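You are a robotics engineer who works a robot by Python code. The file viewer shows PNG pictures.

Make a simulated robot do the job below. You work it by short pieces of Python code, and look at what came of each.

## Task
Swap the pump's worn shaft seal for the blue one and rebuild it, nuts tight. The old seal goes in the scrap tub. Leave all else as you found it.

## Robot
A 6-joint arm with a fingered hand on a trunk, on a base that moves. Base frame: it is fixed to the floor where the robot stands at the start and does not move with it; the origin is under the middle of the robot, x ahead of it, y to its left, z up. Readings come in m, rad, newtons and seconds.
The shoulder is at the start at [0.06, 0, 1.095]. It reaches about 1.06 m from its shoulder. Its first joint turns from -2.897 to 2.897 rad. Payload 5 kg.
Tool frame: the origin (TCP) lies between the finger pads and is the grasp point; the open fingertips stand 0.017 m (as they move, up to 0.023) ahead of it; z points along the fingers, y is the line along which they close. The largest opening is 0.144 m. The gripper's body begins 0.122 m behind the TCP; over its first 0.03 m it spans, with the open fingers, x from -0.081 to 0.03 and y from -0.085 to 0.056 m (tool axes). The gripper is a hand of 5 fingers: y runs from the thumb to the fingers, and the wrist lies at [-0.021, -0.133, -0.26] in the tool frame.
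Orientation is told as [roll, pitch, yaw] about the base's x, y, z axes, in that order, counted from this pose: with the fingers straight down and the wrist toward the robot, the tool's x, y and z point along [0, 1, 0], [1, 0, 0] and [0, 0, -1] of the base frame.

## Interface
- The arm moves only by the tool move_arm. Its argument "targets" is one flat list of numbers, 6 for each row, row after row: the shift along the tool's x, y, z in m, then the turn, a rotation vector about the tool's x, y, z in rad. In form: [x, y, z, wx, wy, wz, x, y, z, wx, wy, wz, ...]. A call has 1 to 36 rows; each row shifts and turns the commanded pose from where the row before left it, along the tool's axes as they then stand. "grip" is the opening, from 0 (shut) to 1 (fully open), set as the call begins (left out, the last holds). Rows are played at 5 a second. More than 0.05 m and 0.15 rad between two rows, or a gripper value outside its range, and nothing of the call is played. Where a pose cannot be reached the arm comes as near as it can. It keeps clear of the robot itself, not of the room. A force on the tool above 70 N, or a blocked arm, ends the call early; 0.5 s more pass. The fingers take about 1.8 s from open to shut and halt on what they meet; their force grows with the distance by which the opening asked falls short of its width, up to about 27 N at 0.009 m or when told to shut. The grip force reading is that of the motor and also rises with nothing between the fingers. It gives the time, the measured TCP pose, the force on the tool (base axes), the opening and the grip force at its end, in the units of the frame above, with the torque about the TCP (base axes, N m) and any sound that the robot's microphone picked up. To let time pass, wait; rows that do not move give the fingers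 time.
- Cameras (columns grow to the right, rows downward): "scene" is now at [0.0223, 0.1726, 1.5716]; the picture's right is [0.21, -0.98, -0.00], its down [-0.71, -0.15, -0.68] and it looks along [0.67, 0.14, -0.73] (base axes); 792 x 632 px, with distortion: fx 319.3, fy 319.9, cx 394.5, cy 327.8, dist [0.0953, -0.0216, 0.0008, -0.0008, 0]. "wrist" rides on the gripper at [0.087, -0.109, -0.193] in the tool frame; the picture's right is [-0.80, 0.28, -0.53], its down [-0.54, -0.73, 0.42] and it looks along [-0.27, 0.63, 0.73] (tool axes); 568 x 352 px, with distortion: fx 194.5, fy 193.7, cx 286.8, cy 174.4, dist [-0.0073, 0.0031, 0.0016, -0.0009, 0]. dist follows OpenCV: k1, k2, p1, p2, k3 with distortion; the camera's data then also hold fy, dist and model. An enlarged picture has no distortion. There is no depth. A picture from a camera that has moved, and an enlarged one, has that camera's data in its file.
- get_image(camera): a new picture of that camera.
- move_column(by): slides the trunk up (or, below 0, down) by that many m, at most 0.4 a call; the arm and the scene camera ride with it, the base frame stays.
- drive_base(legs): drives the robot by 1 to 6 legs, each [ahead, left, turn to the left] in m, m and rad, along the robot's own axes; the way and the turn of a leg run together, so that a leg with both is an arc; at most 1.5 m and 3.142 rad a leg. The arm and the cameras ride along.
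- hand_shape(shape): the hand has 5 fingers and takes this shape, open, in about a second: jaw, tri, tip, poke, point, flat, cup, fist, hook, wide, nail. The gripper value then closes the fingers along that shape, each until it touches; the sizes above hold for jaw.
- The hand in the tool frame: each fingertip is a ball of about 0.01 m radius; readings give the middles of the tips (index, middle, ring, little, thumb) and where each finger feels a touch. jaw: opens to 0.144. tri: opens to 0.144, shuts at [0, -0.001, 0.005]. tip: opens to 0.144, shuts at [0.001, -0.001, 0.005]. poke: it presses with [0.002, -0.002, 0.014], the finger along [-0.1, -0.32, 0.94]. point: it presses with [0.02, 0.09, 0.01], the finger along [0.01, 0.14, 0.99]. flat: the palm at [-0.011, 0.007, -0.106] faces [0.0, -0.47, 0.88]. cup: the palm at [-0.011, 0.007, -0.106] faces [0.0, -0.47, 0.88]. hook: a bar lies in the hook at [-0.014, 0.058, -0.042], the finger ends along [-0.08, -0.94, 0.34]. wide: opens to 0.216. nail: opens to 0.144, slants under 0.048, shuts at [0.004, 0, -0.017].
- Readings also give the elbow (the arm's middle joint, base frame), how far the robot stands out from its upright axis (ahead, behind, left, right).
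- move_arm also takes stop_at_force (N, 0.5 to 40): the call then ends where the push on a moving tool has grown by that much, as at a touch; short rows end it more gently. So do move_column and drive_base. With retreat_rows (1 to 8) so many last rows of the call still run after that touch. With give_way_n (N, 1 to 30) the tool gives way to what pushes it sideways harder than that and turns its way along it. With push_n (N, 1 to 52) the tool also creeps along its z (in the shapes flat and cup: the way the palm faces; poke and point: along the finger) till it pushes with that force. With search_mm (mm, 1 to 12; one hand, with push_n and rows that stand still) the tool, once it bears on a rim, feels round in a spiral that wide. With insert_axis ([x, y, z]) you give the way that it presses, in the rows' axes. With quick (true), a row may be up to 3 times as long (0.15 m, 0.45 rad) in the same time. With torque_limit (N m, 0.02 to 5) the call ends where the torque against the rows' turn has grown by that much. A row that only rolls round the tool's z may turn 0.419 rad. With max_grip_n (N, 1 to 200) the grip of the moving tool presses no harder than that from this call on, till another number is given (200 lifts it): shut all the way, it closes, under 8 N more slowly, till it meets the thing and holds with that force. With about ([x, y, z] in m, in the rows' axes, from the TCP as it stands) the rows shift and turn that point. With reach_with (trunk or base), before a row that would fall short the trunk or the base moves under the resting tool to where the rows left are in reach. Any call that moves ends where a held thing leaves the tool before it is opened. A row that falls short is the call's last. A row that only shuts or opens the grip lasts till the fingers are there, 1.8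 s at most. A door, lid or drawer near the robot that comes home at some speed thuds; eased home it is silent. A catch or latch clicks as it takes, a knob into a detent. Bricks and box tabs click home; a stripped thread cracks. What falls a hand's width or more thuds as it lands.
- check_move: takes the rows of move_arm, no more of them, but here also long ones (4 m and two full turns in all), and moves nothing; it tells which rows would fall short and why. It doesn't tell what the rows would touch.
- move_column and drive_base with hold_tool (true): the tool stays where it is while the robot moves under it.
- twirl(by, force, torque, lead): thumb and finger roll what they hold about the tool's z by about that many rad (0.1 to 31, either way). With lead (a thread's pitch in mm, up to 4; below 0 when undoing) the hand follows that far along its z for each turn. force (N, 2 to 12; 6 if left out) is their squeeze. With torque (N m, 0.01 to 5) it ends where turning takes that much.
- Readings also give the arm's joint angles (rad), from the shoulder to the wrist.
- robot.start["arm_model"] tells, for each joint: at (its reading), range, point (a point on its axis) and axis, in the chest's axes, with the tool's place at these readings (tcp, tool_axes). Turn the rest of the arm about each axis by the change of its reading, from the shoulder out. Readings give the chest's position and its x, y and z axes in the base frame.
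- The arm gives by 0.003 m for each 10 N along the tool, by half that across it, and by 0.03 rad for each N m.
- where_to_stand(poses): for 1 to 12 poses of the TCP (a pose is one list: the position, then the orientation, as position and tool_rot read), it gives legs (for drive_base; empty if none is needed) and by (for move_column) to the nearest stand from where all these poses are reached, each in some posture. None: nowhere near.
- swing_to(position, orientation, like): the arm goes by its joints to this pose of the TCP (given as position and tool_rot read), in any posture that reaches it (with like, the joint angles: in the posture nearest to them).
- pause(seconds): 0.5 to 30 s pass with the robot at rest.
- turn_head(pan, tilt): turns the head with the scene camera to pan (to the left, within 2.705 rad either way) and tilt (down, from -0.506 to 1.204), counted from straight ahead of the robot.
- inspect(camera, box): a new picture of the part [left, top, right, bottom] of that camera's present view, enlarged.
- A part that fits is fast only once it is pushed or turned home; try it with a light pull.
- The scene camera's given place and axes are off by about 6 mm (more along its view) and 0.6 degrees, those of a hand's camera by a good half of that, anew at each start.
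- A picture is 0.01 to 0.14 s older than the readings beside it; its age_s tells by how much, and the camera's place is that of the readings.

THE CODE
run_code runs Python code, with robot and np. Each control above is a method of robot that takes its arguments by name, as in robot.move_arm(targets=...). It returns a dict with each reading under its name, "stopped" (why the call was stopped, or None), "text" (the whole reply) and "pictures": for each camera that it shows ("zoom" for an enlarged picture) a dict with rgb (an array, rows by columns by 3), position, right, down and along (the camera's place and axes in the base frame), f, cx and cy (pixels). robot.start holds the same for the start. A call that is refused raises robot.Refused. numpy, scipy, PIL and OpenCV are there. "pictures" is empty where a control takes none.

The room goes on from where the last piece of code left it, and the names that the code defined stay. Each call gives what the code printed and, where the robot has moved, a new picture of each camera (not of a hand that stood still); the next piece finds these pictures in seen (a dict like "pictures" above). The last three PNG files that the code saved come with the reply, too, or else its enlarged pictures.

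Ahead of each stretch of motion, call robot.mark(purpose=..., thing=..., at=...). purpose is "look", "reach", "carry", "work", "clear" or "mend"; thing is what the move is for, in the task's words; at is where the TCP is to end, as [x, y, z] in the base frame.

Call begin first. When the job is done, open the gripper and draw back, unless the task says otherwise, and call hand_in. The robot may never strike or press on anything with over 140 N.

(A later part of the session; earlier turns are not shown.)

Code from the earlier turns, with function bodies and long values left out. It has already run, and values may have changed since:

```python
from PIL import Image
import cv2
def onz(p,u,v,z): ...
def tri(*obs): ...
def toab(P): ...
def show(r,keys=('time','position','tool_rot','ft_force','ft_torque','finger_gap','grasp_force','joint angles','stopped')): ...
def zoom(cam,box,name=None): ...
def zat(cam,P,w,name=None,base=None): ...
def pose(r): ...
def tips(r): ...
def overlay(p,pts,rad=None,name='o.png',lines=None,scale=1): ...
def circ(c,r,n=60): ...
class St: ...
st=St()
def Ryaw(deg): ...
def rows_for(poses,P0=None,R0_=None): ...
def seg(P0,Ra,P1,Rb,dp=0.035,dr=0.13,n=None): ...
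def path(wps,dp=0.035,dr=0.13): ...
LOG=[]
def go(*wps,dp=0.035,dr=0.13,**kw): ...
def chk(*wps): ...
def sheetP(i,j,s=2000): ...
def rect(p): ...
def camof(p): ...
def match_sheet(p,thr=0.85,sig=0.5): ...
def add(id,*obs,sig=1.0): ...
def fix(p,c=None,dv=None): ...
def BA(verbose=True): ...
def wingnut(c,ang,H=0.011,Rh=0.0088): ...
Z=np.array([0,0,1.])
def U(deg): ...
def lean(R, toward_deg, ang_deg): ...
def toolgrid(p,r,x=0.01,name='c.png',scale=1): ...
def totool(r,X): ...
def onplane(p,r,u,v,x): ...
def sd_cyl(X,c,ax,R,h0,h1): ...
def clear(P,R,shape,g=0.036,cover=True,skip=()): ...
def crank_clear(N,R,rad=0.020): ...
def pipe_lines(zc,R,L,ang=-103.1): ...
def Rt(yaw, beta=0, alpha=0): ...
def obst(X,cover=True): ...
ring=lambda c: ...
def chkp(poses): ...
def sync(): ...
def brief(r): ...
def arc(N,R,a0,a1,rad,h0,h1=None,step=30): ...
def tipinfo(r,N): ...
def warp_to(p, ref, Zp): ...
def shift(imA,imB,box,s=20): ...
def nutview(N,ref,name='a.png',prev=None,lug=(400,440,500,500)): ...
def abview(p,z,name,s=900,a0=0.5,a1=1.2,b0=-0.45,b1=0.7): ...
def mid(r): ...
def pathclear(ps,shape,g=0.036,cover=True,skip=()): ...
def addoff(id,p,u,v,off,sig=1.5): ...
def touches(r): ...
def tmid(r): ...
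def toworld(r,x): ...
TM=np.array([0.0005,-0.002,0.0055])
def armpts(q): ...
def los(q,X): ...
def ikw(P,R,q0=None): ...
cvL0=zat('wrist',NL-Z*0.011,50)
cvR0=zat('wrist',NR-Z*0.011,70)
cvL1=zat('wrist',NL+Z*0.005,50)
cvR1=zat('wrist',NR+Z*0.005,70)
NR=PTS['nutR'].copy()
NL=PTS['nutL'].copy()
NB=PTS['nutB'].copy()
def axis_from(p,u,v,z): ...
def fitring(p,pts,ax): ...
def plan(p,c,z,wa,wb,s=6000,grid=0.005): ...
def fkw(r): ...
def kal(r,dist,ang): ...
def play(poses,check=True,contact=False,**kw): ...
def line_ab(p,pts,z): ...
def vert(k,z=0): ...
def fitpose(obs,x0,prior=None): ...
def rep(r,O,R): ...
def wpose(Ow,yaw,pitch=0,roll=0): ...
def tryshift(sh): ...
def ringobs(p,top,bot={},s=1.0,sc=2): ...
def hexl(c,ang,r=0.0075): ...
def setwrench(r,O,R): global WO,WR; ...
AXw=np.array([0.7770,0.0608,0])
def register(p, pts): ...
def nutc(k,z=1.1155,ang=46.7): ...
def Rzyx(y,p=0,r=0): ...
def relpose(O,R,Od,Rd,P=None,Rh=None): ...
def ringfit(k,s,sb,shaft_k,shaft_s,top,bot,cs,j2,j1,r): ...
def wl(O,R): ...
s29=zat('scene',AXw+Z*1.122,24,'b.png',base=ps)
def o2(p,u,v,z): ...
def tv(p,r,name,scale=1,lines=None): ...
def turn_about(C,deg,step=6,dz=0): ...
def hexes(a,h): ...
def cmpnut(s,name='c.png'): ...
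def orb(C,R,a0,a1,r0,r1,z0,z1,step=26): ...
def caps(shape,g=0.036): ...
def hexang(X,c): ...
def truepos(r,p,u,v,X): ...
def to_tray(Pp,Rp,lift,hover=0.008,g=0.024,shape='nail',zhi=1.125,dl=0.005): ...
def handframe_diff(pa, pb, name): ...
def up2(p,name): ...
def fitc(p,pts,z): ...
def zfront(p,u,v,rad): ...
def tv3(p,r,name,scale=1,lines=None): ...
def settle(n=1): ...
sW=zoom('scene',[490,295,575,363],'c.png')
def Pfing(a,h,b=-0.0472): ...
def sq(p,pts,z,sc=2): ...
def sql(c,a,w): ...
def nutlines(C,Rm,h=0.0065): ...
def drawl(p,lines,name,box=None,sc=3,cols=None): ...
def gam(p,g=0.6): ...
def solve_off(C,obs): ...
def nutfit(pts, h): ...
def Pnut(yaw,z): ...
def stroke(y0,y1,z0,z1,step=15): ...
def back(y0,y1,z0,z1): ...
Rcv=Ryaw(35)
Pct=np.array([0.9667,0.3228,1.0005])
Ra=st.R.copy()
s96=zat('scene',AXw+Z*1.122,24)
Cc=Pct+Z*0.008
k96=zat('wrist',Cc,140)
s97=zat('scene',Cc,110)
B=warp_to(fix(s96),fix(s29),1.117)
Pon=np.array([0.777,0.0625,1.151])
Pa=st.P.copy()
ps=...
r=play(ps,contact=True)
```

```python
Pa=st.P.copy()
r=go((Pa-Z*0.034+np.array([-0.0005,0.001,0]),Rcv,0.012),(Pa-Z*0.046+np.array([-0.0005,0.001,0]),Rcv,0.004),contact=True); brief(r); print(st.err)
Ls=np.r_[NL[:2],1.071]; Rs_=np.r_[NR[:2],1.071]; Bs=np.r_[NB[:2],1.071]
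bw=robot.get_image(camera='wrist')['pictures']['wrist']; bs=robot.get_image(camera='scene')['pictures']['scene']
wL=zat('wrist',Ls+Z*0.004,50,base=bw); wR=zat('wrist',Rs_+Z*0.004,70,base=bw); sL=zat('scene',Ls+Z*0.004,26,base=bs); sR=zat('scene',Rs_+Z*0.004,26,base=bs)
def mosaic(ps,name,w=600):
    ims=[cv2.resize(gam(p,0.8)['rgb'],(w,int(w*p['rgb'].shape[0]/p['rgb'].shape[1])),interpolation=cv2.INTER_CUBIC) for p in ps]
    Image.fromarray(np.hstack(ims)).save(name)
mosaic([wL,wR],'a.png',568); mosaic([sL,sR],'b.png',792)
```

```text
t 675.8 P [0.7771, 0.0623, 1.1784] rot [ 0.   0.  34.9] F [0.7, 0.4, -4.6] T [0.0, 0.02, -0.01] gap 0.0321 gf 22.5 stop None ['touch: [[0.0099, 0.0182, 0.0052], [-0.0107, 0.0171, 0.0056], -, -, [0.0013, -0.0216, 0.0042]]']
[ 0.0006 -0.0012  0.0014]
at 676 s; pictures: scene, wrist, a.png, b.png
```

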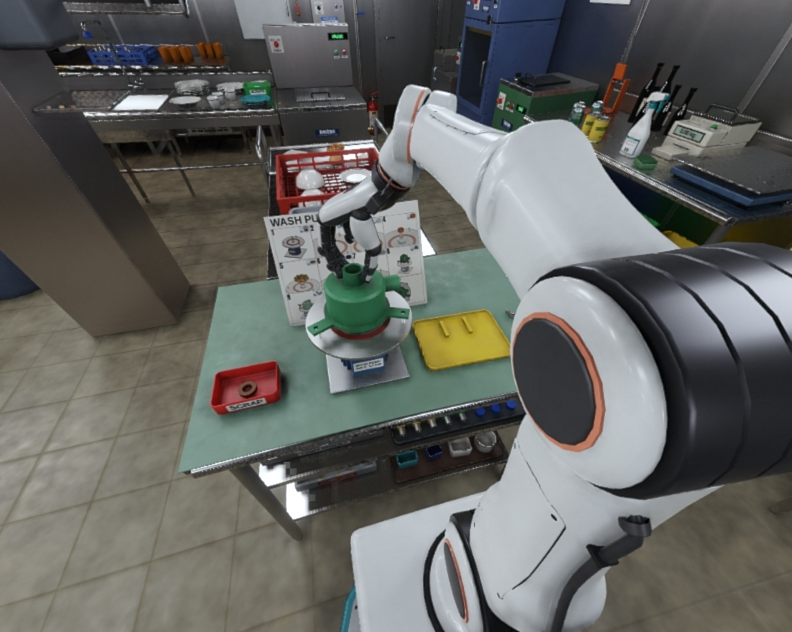

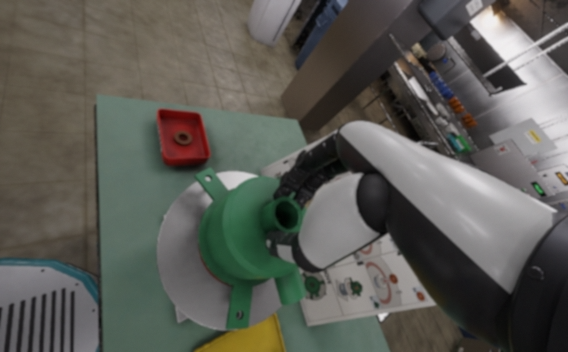

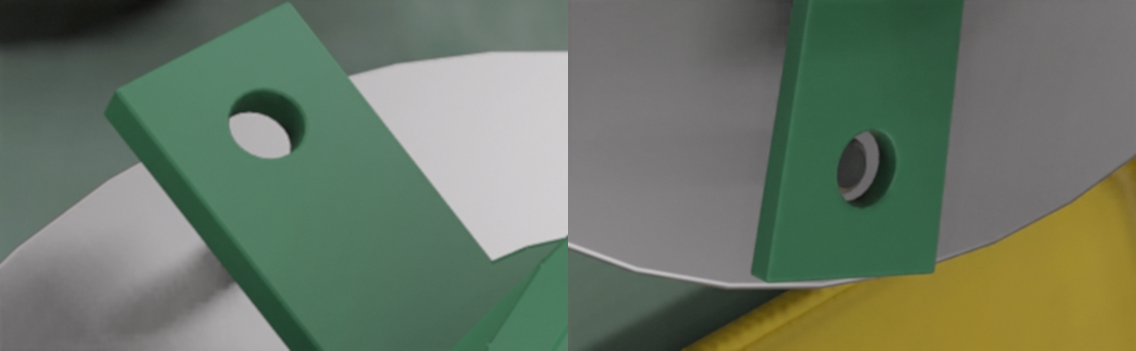

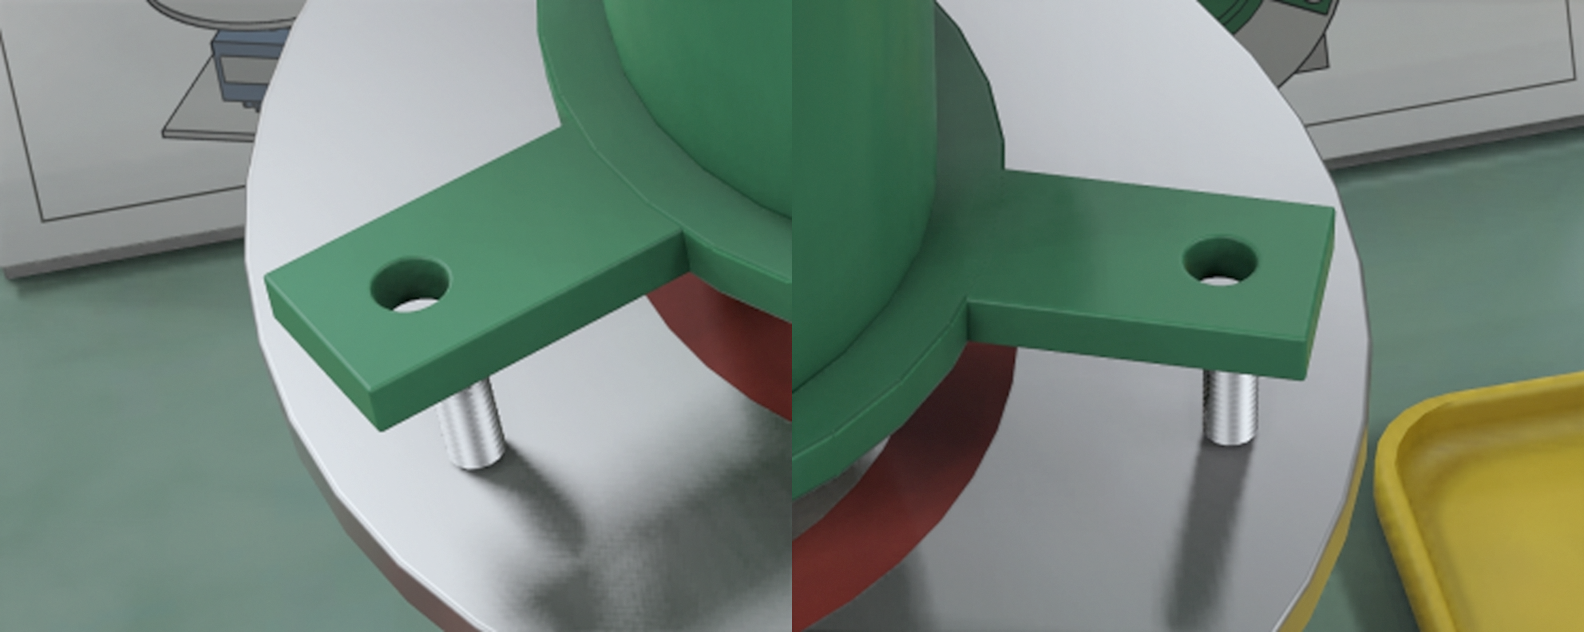

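```python
fL,fR,gL,gR=fix(sL),fix(sR),fix(wL),fix(wR)
bL=onz(fL,476,448,1.0496); bR=onz(fR,437,428,1.0496); print('stud feet',bL,bR,(bL-NL)[:2]*1000,(bR-NR)[:2]*1000)
hL,eL=tri((fL,411,284),(gL,268,123)); hR,eR=tri((fR,428,261),(gR,299,169)); print(hL,eL,hR,eR)
for z in (1.081,1.082,1.083,1.084,1.085):
    a=onz(fL,411,284,z); b=onz(fR,428,261,z); c=onz(gL,268,123,z); d=onz(gR,299,169,z)
    print(z,'scene',((a-bL)[:2]*1000).round(1),((b-bR)[:2]*1000).round(1),'wrist',((c-NL)[:2]*1000).round(1),((d-NR)[:2]*1000).round(1))
drawl(gam(gR),[circ(Rs_,0.0032),circ(Rs_-Z*0.001,0.004),circ(AXw*np.array([1,1,0])+Z*1.0496,0.125)],'a.png',(180,80,400,320),sc=3)
drawl(gam(gL),[circ(Ls,0.0032),circ(AXw*np.array([1,1,0])+Z*1.0496,0.125)],'b.png',None,sc=1)
```

```text
stud feet [0.7577 0.1647 1.0496] [ 0.7119 -0.022   1.0496] [0.7037 0.108 ] [ 0.5772 -0.0215]
[0.7524 0.1681 1.0882] [0.0001, 0.0001] [ 0.7099 -0.019   1.085 ] [0.0001, 0.0001]
1.081 scene [2.1 2.5] [1.7 0.8] wrist [-1.8  5.9] [-0.4  1.8]
1.082 scene [1.  2.6] [0.8 1.4] wrist [-2.2  5.5] [-0.7  2.1]
1.083 scene [0.  2.7] [-0.1  1.9] wrist [-2.6  5.2] [-0.9  2.4]
1.084 scene [-1.   2.9] [-1.   2.4] wrist [-3.   4.9] [-1.2  2.7]
1.085 scene [-2.  3.] [-2.   2.9] wrist [-3.4  4.5] [-1.4  3. ]
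at 676 s; pictures: a.png, b.png
```

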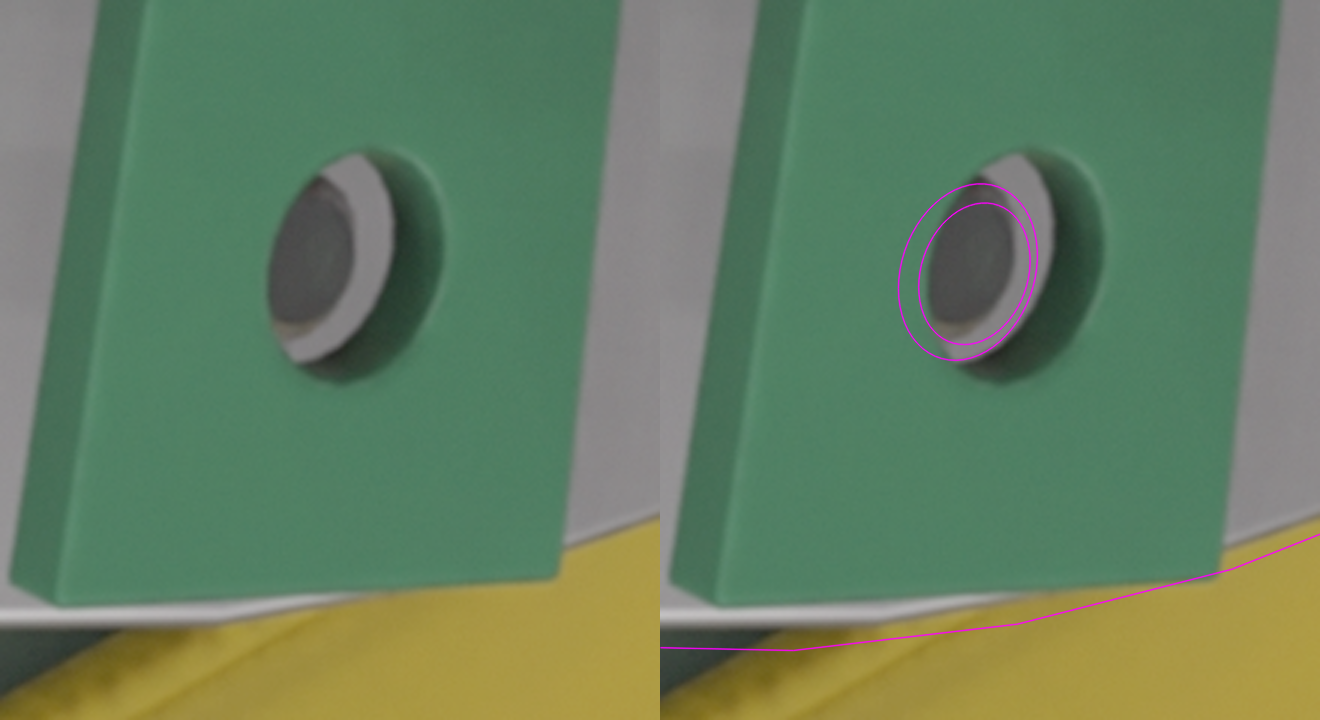

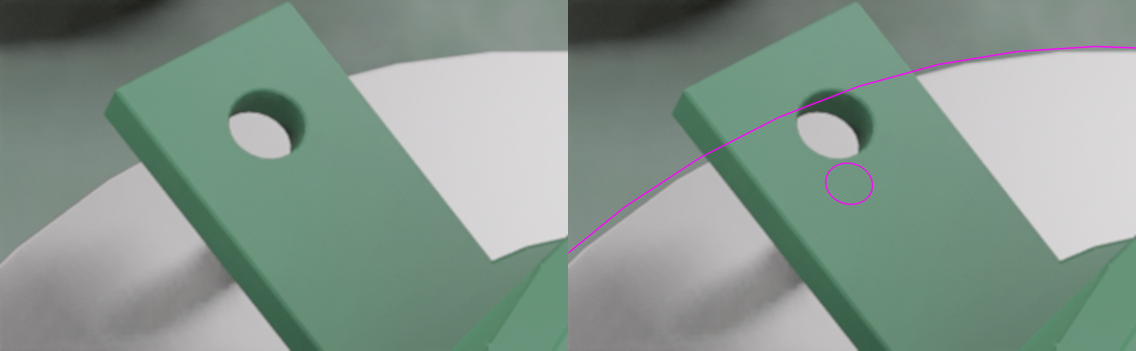

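```python
for z in (1.081,1.082,1.083,1.084,1.085,1.086):
    a=onz(fL,411,284,z); b=onz(fR,428,261,z); d=onz(gR,299+6,169+7,z)
    print(z,'scene',((a-bL)[:2]*1000).round(1),((b-bR)[:2]*1000).round(1),'wrist R',((d-NR)[:2]*1000).round(1))
mosaic([cvL0,cvR0],'a.png',568); mosaic([cvL1,cvR1],'b.png',568)
```

```text
1.081 scene [2.1 2.5] [1.7 0.8] wrist R [-0.   0.3]
1.082 scene [1.  2.6] [0.8 1.4] wrist R [-0.3  0.6]
1.083 scene [0.  2.7] [-0.1  1.9] wrist R [-0.6  0.9]
1.084 scene [-1.   2.9] [-1.   2.4] wrist R [-0.8  1.3]
1.085 scene [-2.  3.] [-2.   2.9] wrist R [-1.1  1.6]
1.086 scene [-3.   3.1] [-2.9  3.4] wrist R [-1.3  1.9]
at 676 s; pictures: a.png, b.png
```

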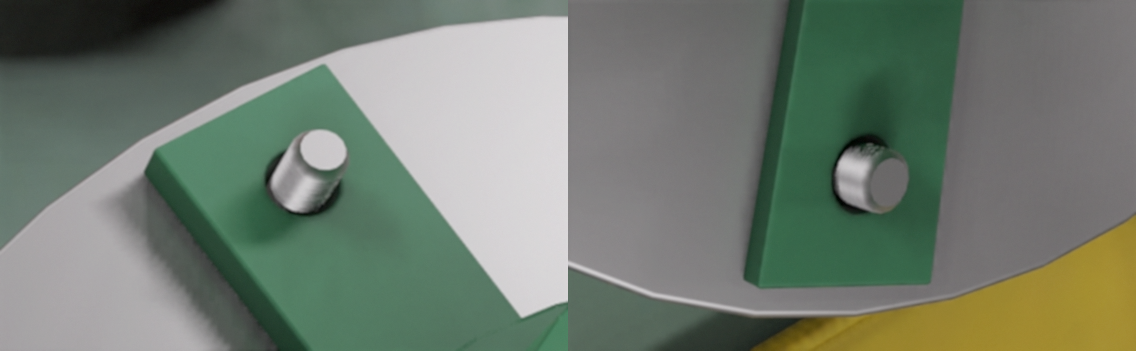

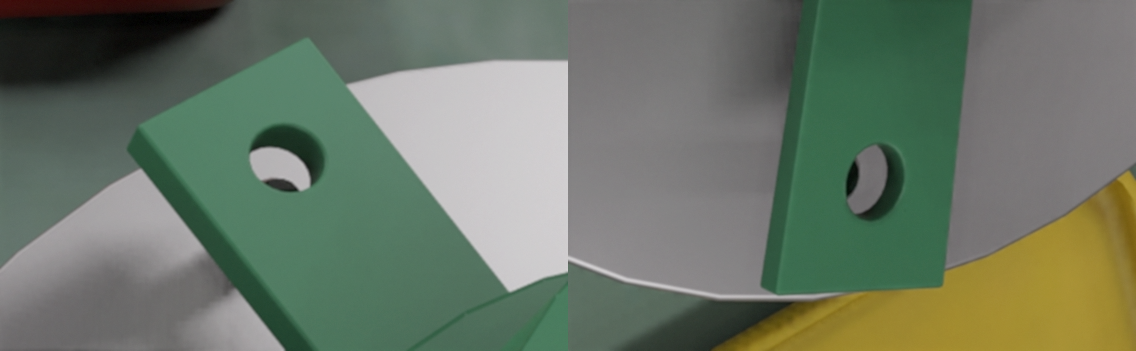

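```python
Rcv2=Ryaw(34.75)
P1=st.P+np.array([0.0010,-0.0020,-0.002])
r=go((P1,Rcv2,0.002),(P1-Z*0.008,Rcv2,0.002),(P1-Z*0.026,Rcv2,0.004),contact=True,stop_at_force=3.2); brief(r); print(st.err)
bw=robot.get_image(camera='wrist')['pictures']['wrist']; bs=robot.get_image(camera='scene')['pictures']['scene']
wL=zat('wrist',Ls,50,base=bw); wR=zat('wrist',Rs_,70,base=bw); sL=zat('scene',Ls,26,base=bs); sR=zat('scene',Rs_,26,base=bs)
mosaic([wL,wR],'a.png',568); mosaic([sL,sR],'b.png',792)
```

```text
t 678.5 P [0.7767, 0.0602, 1.1527] rot [-0.1 -0.1 34.9] F [1.0, 1.4, -0.8] T [0.0, 0.01, -0.03] gap 0.0322 gf 21.8 stop None ['touch: [[0.0102, 0.0176, 0.0049], [-0.0099, 0.0174, 0.0053], -, -, [0.0024, -0.023, 0.004]]']
[-0.0008 -0.0013  0.0037]
at 679 s; pictures: scene, wrist, a.png, b.png
```

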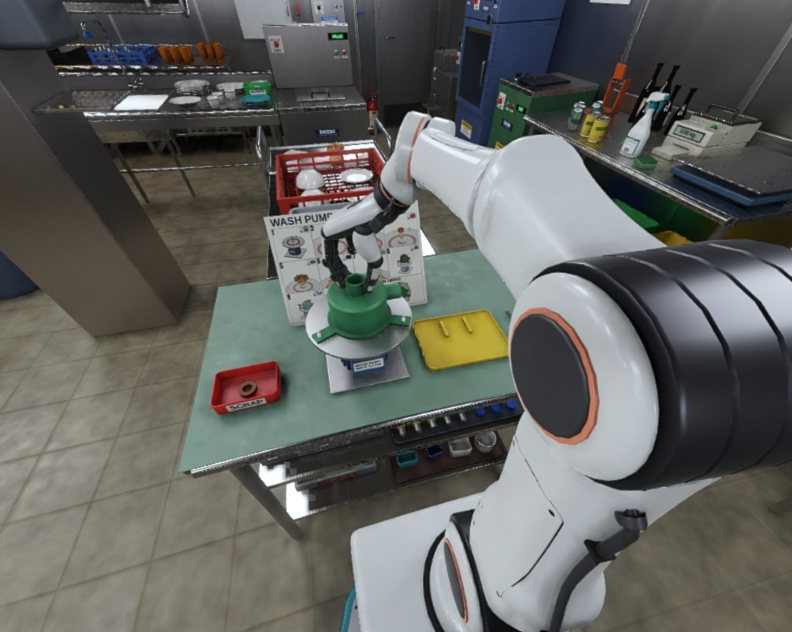

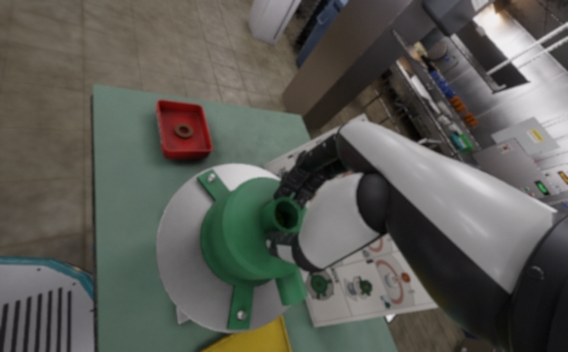

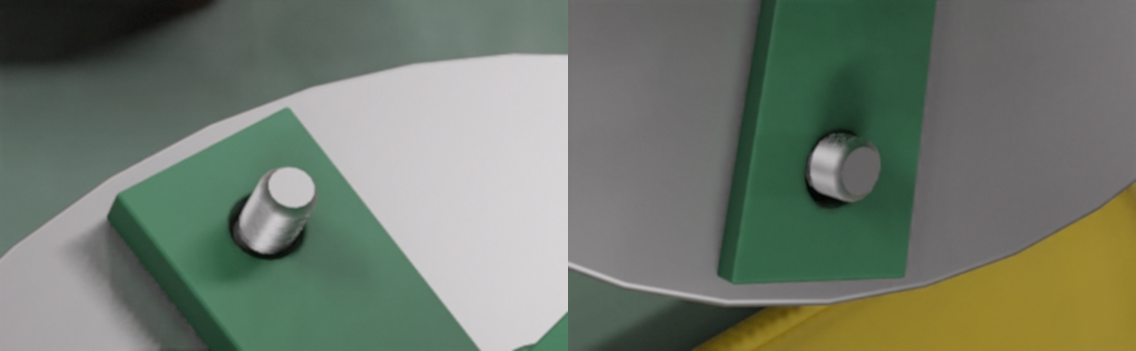

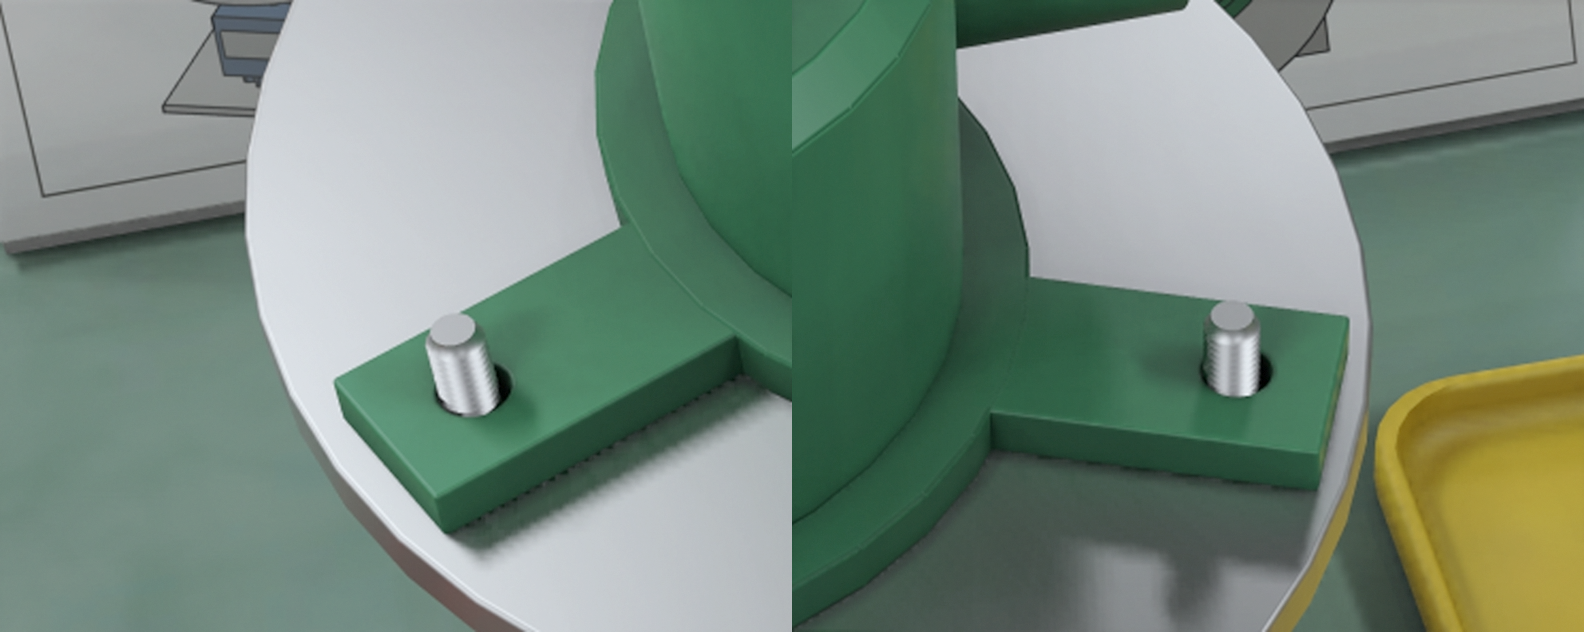

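```python
for i,q in enumerate(LOG[:48]):
    if q.get('shape')=='tip': print(i,q['time'],q['position'],np.degrees(q['tool_rot']).round(1),q['ft_force'],q['finger_gap'],q['grasp_force'],q['stopped'] and q['stopped'][:30],[l for l in q['text'].split('\n') if l.startswith('touch')])
```

```text
0 6.8 [0.6603, -0.0681, 1.1902] [ -0.2  -0.1 -19.9] [-0.1, 0.3, -0.8] 0.0359 0.0 None []
12 43.4 [0.7105, -0.0249, 1.0961] [ 11.6   0.  -72. ] [0.5, 0.0, 0.7] 0.0361 0.0 None []
13 44.7 [0.7089, -0.0255, 1.0763] [ 12.3   0.  -72. ] [-0.3, 0.0, -0.2] 0.0361 0.0 None []
14 46.4 [0.7085, -0.0255, 1.0759] [ 12.3   0.  -72. ] [-0.7, 0.3, 0.9] 0.0102 8.1 None ['touch: [[0.0007, 0.0059, 0.0064], -, -, -, [0.0014, -0.0111, 0.0048]]']
15 47.8 [0.7102, -0.026, 1.0878] [ 12.3   0.  -72. ] [0.7, -0.3, 0.1] 0.0102 8.1 None ['touch: [[0.0002, 0.0067, 0.0059], -, -, -, [0.0007, -0.0103, 0.005]]']
16 51.3 [0.5999, -0.3694, 0.9292] [ 12.3   0.1 -72. ] [0.4, 0.6, -1.3] 0.0103 7.9 None ['touch: [[0.0011, 0.0058, 0.0065], -, -, -, [0.001, -0.0109, 0.0044]]']
17 53.1 [0.6016, -0.3687, 0.9175] [ 12.3   0.1 -72. ] [-0.6, 0.0, -1.3] 0.0103 7.7 stopped in row 6: the force on ['touch: [[0.0008, 0.0061, 0.0056], -, -, -, [0.0021, -0.0103, 0.0055]]']
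18 54.8 [0.6016, -0.3687, 0.9178] [ 12.3   0.1 -72. ] [0.9, 0.2, 0.6] 0.0353 0.1 None ['touch: [-, -, -, -, [-0.0076, -0.0345, 0.0173]]']
19 55.9 [0.6028, -0.3694, 0.968] [ 12.3   0.  -72. ] [0.2, -0.1, -0.1] 0.0335 0.2 None []
26 88.8 [0.7569, 0.1642, 1.0953] [   7.8    0.  -135. ] [-0.2, 0.0, 0.2] 0.0351 0.0 None []
27 90.0 [0.7544, 0.1638, 1.0772] [   7.8    0.  -135. ] [-0.8, -0.5, -0.5] 0.0351 0.1 None []
28 91.8 [0.7543, 0.1637, 1.0771] [   7.8    0.  -135. ] [-1.6, 0.0, 0.9] 0.0107 7.7 None ['touch: [[0.0023, 0.0067, 0.0055], -, -, -, [0.0004, -0.0111, 0.0038]]']
29 92.9 [0.7528, 0.1653, 1.0923] [   7.8    0.  -135. ] [0.2, 0.3, -0.6] 0.0107 7.7 None ['touch: [[0.0026, 0.006, 0.0063], -, -, -, [0.0003, -0.0103, 0.0044]]']
30 97.6 [0.7082, -0.3952, 0.9266] [  8.    0.2 -71.8] [-0.6, -0.2, -1.2] 0.0105 7.9 None ['touch: [[0.0017, 0.0063, 0.0063], -, -, -, [0.0009, -0.0104, 0.0038]]']
31 99.2 [0.7087, -0.3959, 0.9167] [  8.    0.2 -71.8] [0.0, 0.8, 0.8] 0.011 8.3 stopped in row 5: the force on ['touch: [[0.0009, 0.0069, 0.0072], -, -, -, [0.0005, -0.0111, 0.0044]]']
32 101.7 [0.7086, -0.394, 0.9183] [  8.    0.2 -72. ] [1.0, 0.6, 0.9] 0.0372 0.1 None []
33 102.8 [0.7084, -0.3939, 0.9656] [  8.    0.2 -71.8] [0.0, 0.0, -0.6] 0.0373 0.1 None []
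39 133.2 [0.8808, 0.0344, 1.1005] [ 4.1  0.3 54.9] [0.2, 0.0, -0.2] 0.0395 0.1 None []
40 135.2 [0.8826, 0.037, 1.0779] [ 4.3 -0.2 55.1] [-0.9, 0.5, 0.0] 0.0395 0.1 None []
41 137.5 [0.8826, 0.0372, 1.0779] [ 4.2 -0.2 55.1] [0.3, -1.2, 0.0] 0.016 8.2 None ['touch: [[0.0012, 0.0083, 0.0042], -, -, -, [0.0019, -0.0098, 0.005]]']
42 138.8 [0.8825, 0.0356, 1.0936] [ 4.2 -0.2 55.1] [0.1, -0.2, -0.2] 0.016 7.6 None ['touch: [[0.0007, 0.0085, 0.005], -, -, -, [0.0011, -0.0096, 0.0042]]']
43 143.9 [0.6218, -0.4607, 0.923] [  4.1   0.  -19.9] [1.2, 0.3, -0.8] 0.016 8.2 None ['touch: [[-0.0005, 0.0077, 0.004], -, -, -, [0.0017, -0.0102, 0.0049]]']
44 145.3 [0.6246, -0.4603, 0.9168] [  4.1   0.  -19.9] [-0.3, -0.1, 0.7] 0.016 8.0 stopped in row 5: the force on ['touch: [[0.0006, 0.009, 0.0067], -, -, -, [0.0013, -0.0099, 0.005]]']
45 146.8 [0.6246, -0.4599, 0.917] [  4.1   0.1 -19.9] [0.2, -0.3, 1.2] 0.041 8.3 None ['touch: [[0.005, 0.0347, 0.0182], -, -, -, [0.0013, -0.0325, 0.0167]]']
46 147.6 [0.6241, -0.4597, 0.9183] [  4.1   0.1 -19.9] [0.6, 0.9, 0.1] 0.0336 7.7 stopped in row 2: the held thi []
47 148.9 [0.6252, -0.4596, 1.009] [  4.1   0.1 -20. ] [0.6, -1.2, -0.5] 0.0365 0.0 None []
at 679 s; pictures: none, as the robot has not moved
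```

```python
print(st.P,st.r['time'],st.r['shape'],st.r['finger_gap'])
FW=fix(sW); WN={}
for k,h,t1,t2 in (('L',(222,177),(177,135),(288,161)),('B',(578,275),(538,252),(647,242)),('R',(398,422),(370,353),(452,434))):
    c=onz(FW,*h,0.9105); a=onz(FW,*t1,0.924); b=onz(FW,*t2,0.924); d=b-a
    ang=np.degrees(np.arctan2(d[1],d[0])); WN[k]=(c,ang)
    print(k,c.round(4),((a+b)/2).round(4),np.linalg.norm(d).round(4),ang.round(1),'yaw for wings along x',((ang-90+90)%180-90).round(1))
L_=[]
for k,(c,ang) in WN.items(): L_+=wingnut(c,np.radians(ang))
drawl(gam(FW,0.8),L_,'a.png',(120,80,700,500),sc=1)
print(TM)
```

```text
[0.7775 0.0615 1.149 ] 678.5 tri 0.0322
L [ 0.7107 -0.3923  0.9105] [ 0.7101 -0.3916  0.924 ] 0.0342 -138.8 yaw for wings along x -48.8
B [ 0.6252 -0.4589  0.9105] [ 0.6244 -0.4579  0.924 ] 0.0349 -111.0 yaw for wings along x -21.0
R [ 0.6057 -0.3659  0.9105] [ 0.6054 -0.3651  0.924 ] 0.0352 176.5 yaw for wings along x 86.5
[ 0.0005 -0.002   0.0055]
at 679 s; pictures: a.png
```

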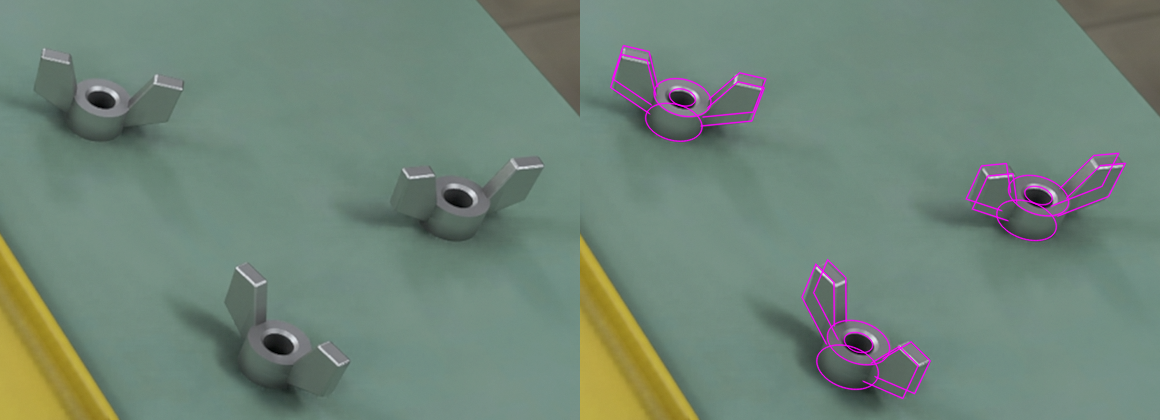

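```python
robot.mark(purpose='work',thing='press the pump cover home',at=[0.777,0.061,1.151])
Pa=st.P.copy()
r=go((Pa+np.array([0.0004,0.0006,-0.003]),st.R,0.0015),contact=True); brief(r)
robot.mark(purpose='clear',thing='pump cover',at=[0.76,0.0,1.215])
Pb=st.P.copy(); Rb0=st.R.copy()
ps=[(Pb+Z*0.002,Rb0)]+[(Pb+Z*0.003,Rb0)]*3+path([(Pb+Z*0.003,Rb0),(Pb+Z*0.045,Rb0,0.014),(np.array([0.76,0.0,1.215]),Ryaw(25),0.03)])[1:]
r=play(ps,grip=0.52,contact=True); brief(r)
RgB=Rt(-21,4); cB=WN['B'][0]
PgB=np.r_[cB[:2],0.9120]-RgB@TM
robot.mark(purpose='reach',thing='first wing nut',at=[float(x) for x in PgB])
r=robot.hand_shape(shape='tip'); st.r=r
ps=path([(np.array([0.70,-0.18,1.15]),Rt(5,2),0.045),(PgB+np.array([0.012,0.05,0.09]),RgB,0.045),(PgB+Z*0.042,RgB,0.025),(PgB+Z*0.028,RgB,0.007)])
print(len(ps),pathclear(ps,'tip',0.05))
r=play(ps,grip=0.26,max_grip_n=8,contact=True); brief(r); print(st.err)
k100=zat('wrist',cB,80)
drawl(gam(fix(k100),0.8),wingnut(cB,np.radians(WN['B'][1])),'a.png',(134,46,434,306),sc=2)
```

```text
t 679.2 P [0.7767, 0.0603, 1.1524] rot [-0.3 -0.1 34.9] F [1.1, 0.2, 3.8] T [-0.07, -0.04, -0.04] gap 0.0323 gf 22.3 stop None ['touch: [[0.0098, 0.0184, 0.0054], [-0.0098, 0.0169, 0.0046], -, -, [0.0022, -0.0228, 0.0038]]']
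t 682.5 P [0.7606, -0.0014, 1.2181] rot [-0.2  0.1 25.2] F [0.1, 0.6, -0.5] T [0.01, 0.03, -0.03] gap 0.075 gf 0.1 stop None []
18 (0.03, 'table')
t 688.3 P [0.6277, -0.4602, 0.9479] rot [  3.8   0.1 -21.1] F [-0.1, 0.1, 0.2] T [-0.01, -0.03, 0.0] gap 0.0353 gf 0.0 stop None []
[0.0009 0.0003 0.0024]
at 688 s; pictures: scene, wrist, a.png
```

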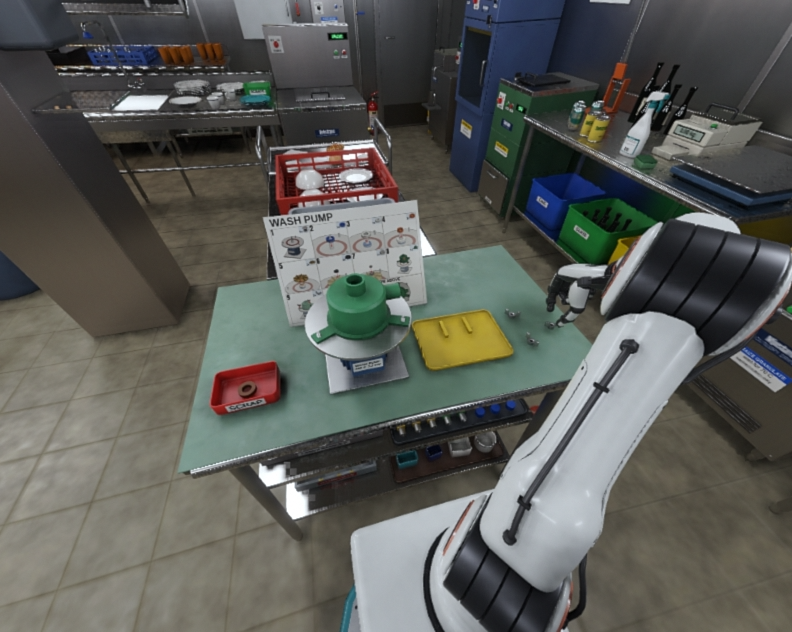

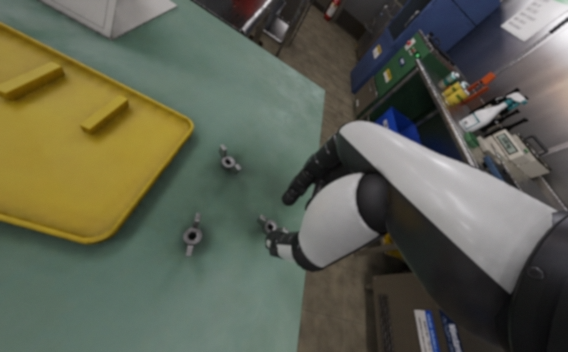

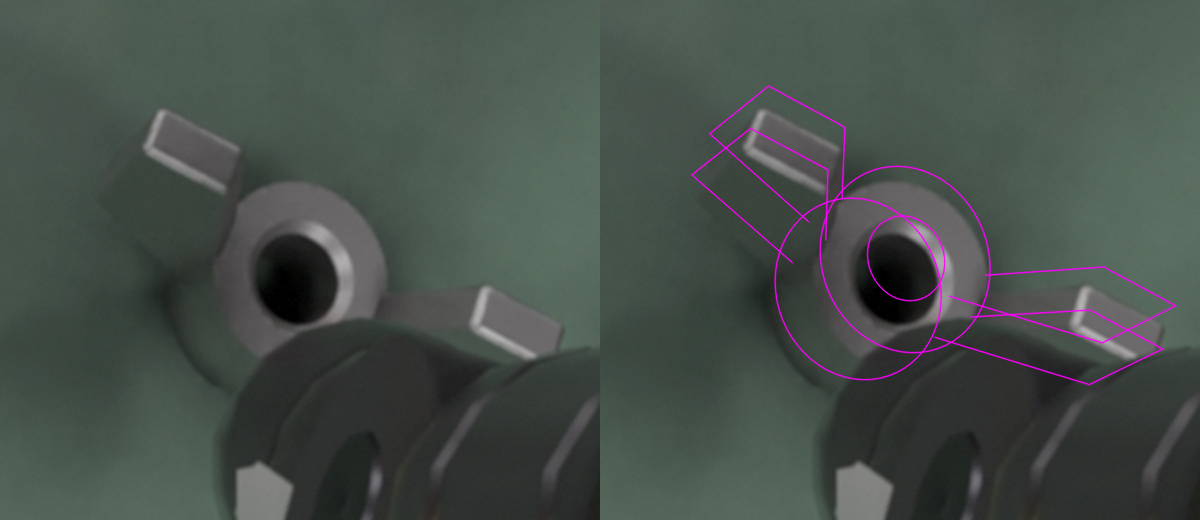

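```python
cB2=onz(fix(k100),284,182.5,0.9105); print(cB2,(cB2-cB)*1000)
bw=robot.get_image(camera='wrist')['pictures']['wrist']
kLn=zat('wrist',WN['L'][0],60,base=bw); kRn=zat('wrist',WN['R'][0],60,base=bw)
mosaic([kLn,kRn],'b.png',568)
TMw=np.array([0.001,-0.0012,0.0055])
Pg=np.r_[cB2[:2],0.9120]-RgB@TMw-np.array([st.err[0],st.err[1],0])*0.7
r=go((Pg+Z*0.006,RgB,0.008),(Pg-Z*0.006,RgB,0.002),contact=True,stop_at_force=2.5); brief(r); print(st.err,totool(r,cB2))
k101=zat('wrist',cB2,80)
drawl(gam(fix(k101),0.8),wingnut(cB2,np.radians(WN['B'][1])),'a.png',(134,46,434,306),sc=2)
```

```text
[ 0.6236 -0.4584  0.9105] [-1.5582  0.5509  0.    ]
t 691.1 P [0.6251, -0.461, 0.9179] rot [  3.8  -0.1 -21.1] F [-0.6, 0.3, 0.6] T [-0.05, 0.0, -0.04] gap 0.0359 gf 0.0 stop stopped in row 10: the force on the tool changed by as much as was asked; the commanded pose now lies on the row's line, as far along as the tool got ['touch: [[0.0038, 0.0315, 0.0179], -, -, -, -]', "stopped in row 10: the force on the tool changed by as much as was asked; the commanded pose now lies on the row's line, as far along as the tool got"]
[ 0.0015 -0.0007 -0.    ] [ 0.0014 -0.0023  0.0075]
at 691 s; pictures: scene, wrist, b.png, a.png
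```

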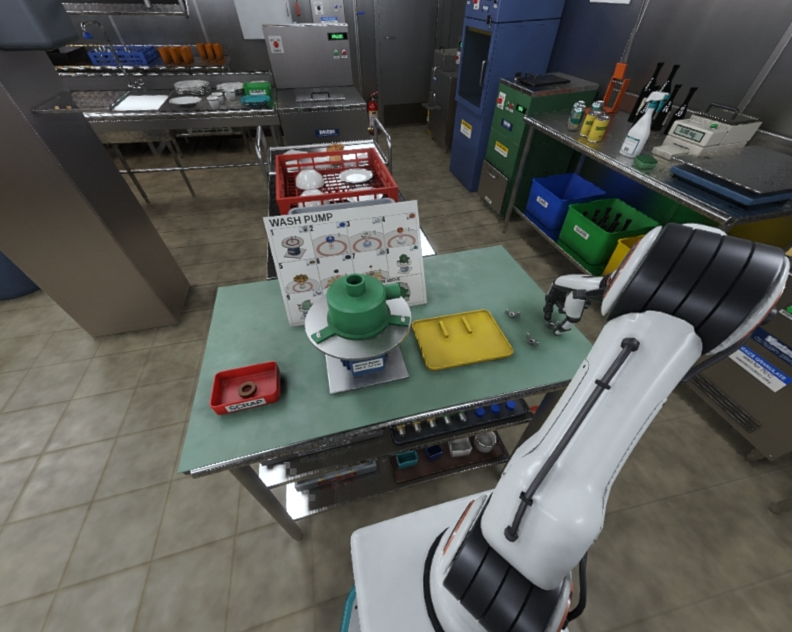

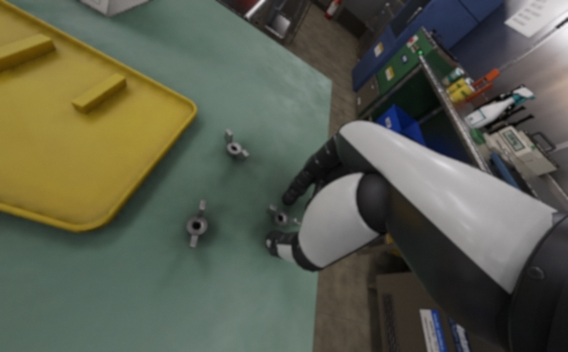

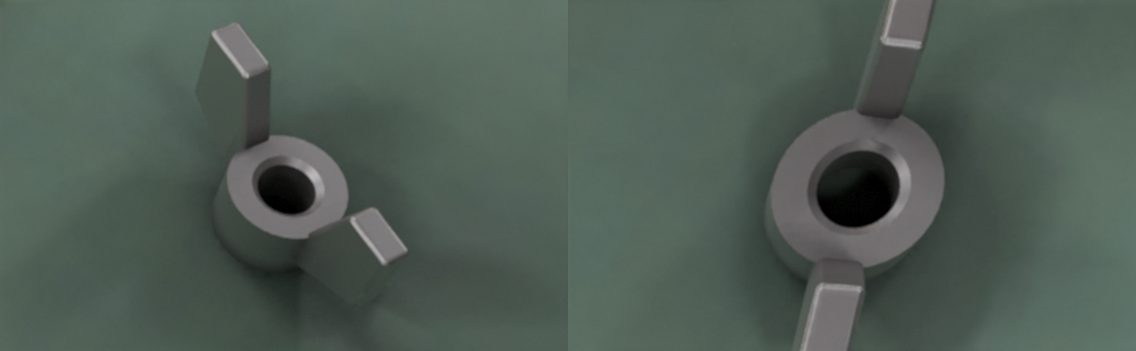

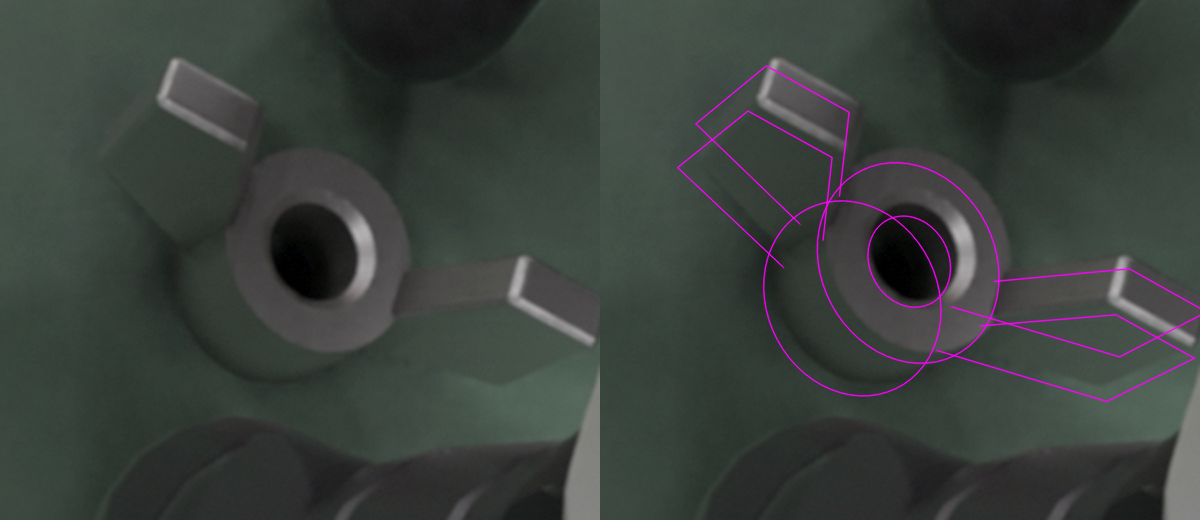

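```python
Pa=st.P.copy()
r=play([(Pa-Z*0.0008,RgB)]*6,grip=0,max_grip_n=7,contact=True); brief(r); print(r['fingertips'])
k102=zat('wrist',cB2,80)
r=go((Pa+Z*0.006,RgB,0.003),(Pa+Z*0.02,RgB,0.007),contact=True); brief(r); print(r['fingertips'])
k103=zat('wrist',toworld(r,np.array([0.001,-0.001,0.0075])),80)
mosaic([k102,k103],'a.png',700)
s103=zat('scene',toworld(r,np.array([0.001,-0.001,0.0075])),40,'b.png')
```

```text
t 693.5 P [0.6251, -0.4615, 0.9178] rot [  3.8   0.1 -21.1] F [-0.5, -0.6, 1.6] T [0.04, 0.05, 0.02] gap 0.0123 gf 7.0 stop None ['mean force: [-0.06, -0.2, 2.42]', 'touch: [[0.0021, 0.0093, 0.007], -, -, -, [0.0022, -0.0095, 0.0075]]']
[[0.0005, 0.0163, 0.0065], [-0.0119, -0.0036, -0.0826], [-0.0348, -0.0067, -0.0924], [-0.0522, -0.0079, -0.1003], [-0.0005, -0.018, 0.0033]]
t 695.3 P [0.6247, -0.4625, 0.9392] rot [  3.8   0.1 -21.1] F [-0.3, -0.1, -0.2] T [0.01, 0.02, -0.01] gap 0.0131 gf 2.7 stop None ['touch: [[0.0014, 0.0083, 0.0066], -, -, -, [0.0021, -0.0099, 0.0067]]']
[[0.0013, 0.0173, 0.006], [-0.0118, -0.0037, -0.0766], [-0.0358, -0.0074, -0.0863], [-0.0522, -0.0095, -0.0951], [-0.0005, -0.018, 0.0033]]
at 695 s; pictures: scene, wrist, a.png, b.png
```

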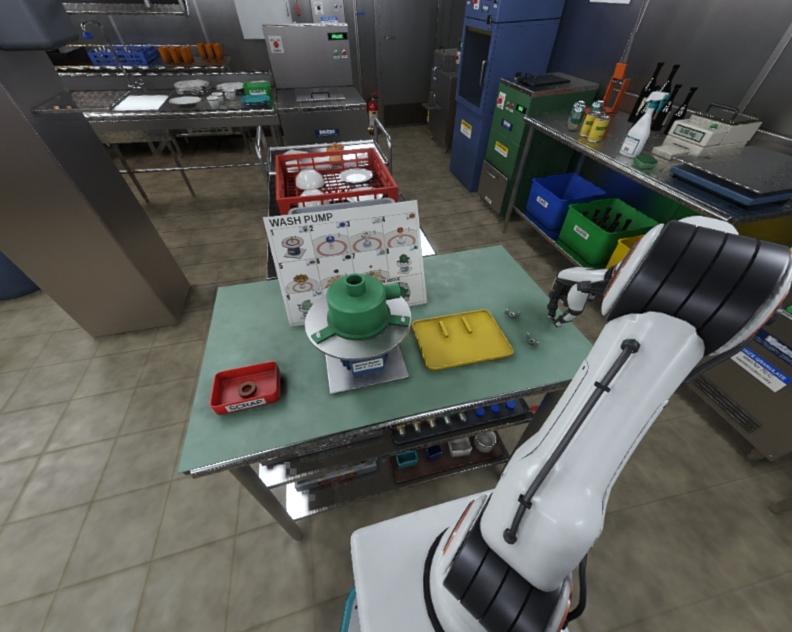

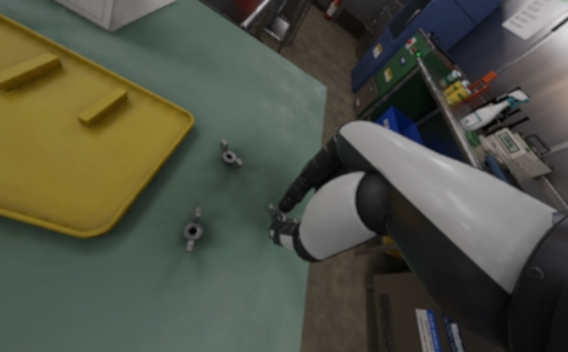

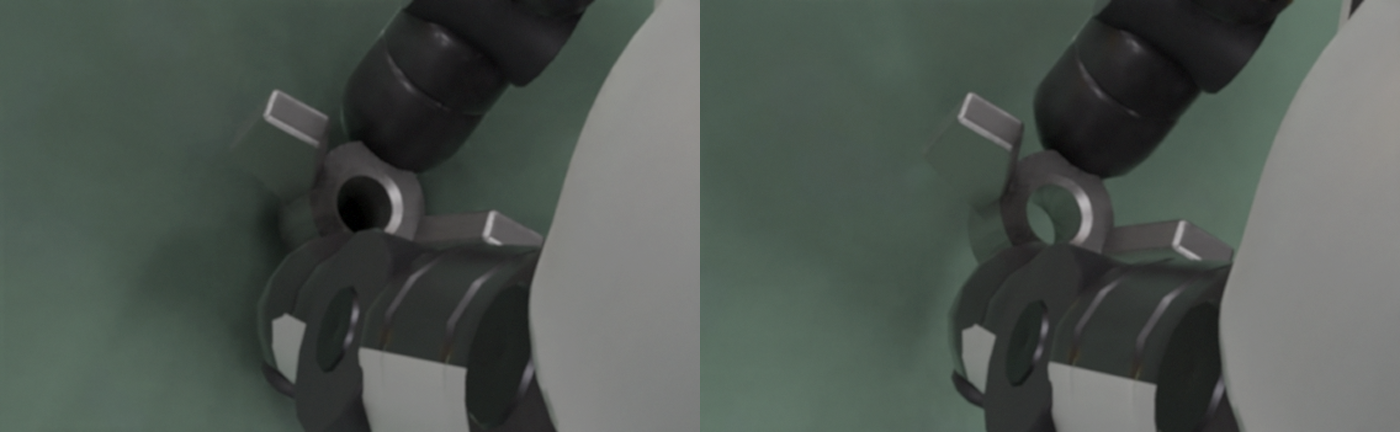

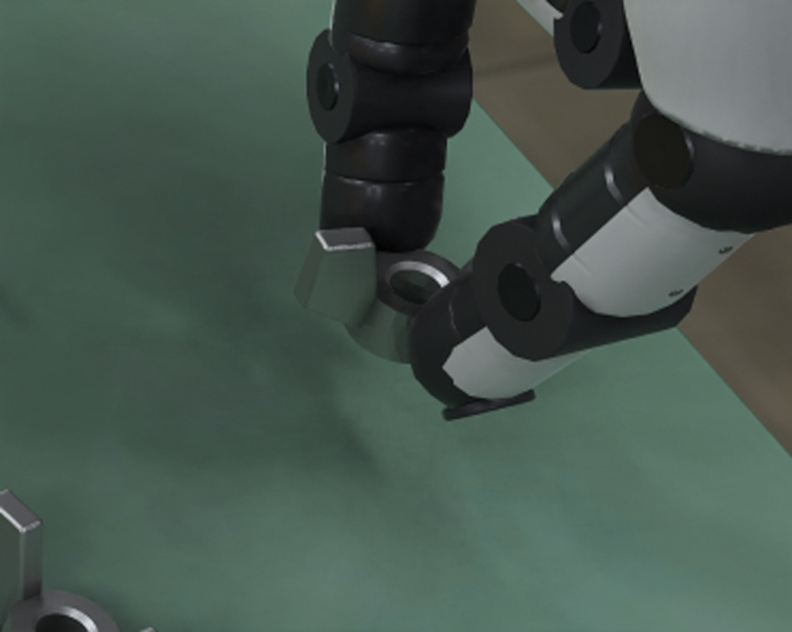

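```python
F101=fix(k101)
def c2(u,v): return 134+(u+0.5)/2-0.5,46+(v+0.5)/2-0.5
hc=onz(F101,*c2(318,250),0.9105); print(hc)
for h in (0.0225,0.0235,0.0245):
    X=np.array([onz(F101,*c2(*p),0.8995+h) for p in [(177,58),(259,104),(245,150),(159,97),(525,256),(509,298),(594,345)]])-hc
    u=U(-21+90); v=U(-21)
    print(h,[(round(x@u*1000,1),round(x@v*1000,1)) for x in X])
im=np.hstack([cv2.resize(gam(k,0.7)['rgb'][50:290,160:460],None,fx=2.5,fy=2.5,interpolation=cv2.INTER_CUBIC) for k in (k102,k103)]); Image.fromarray(im).save('a.png')
```

```text
[ 0.6247 -0.4593  0.9105]
0.0225 [(np.float64(21.3), np.float64(3.1)), (np.float64(13.2), np.float64(3.1)), (np.float64(13.0), np.float64(-1.3)), (np.float64(21.4), np.float64(-0.9)), (np.float64(-13.8), np.float64(2.9)), (np.float64(-13.5), np.float64(-1.4)), (np.float64(-22.2), np.float64(-1.4))]
0.0235 [(np.float64(21.5), np.float64(2.5)), (np.float64(13.5), np.float64(2.5)), (np.float64(13.3), np.float64(-1.8)), (np.float64(21.7), np.float64(-1.4)), (np.float64(-13.3), np.float64(2.3)), (np.float64(-13.0), np.float64(-1.9)), (np.float64(-21.7), np.float64(-1.9))]
0.0245 [(np.float64(21.8), np.float64(2.0)), (np.float64(13.8), np.float64(2.0)), (np.float64(13.6), np.float64(-2.4)), (np.float64(22.0), np.float64(-2.0)), (np.float64(-12.9), np.float64(1.7)), (np.float64(-12.6), np.float64(-2.5)), (np.float64(-21.2), np.float64(-2.5))]
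at 695 s; pictures: a.png
```

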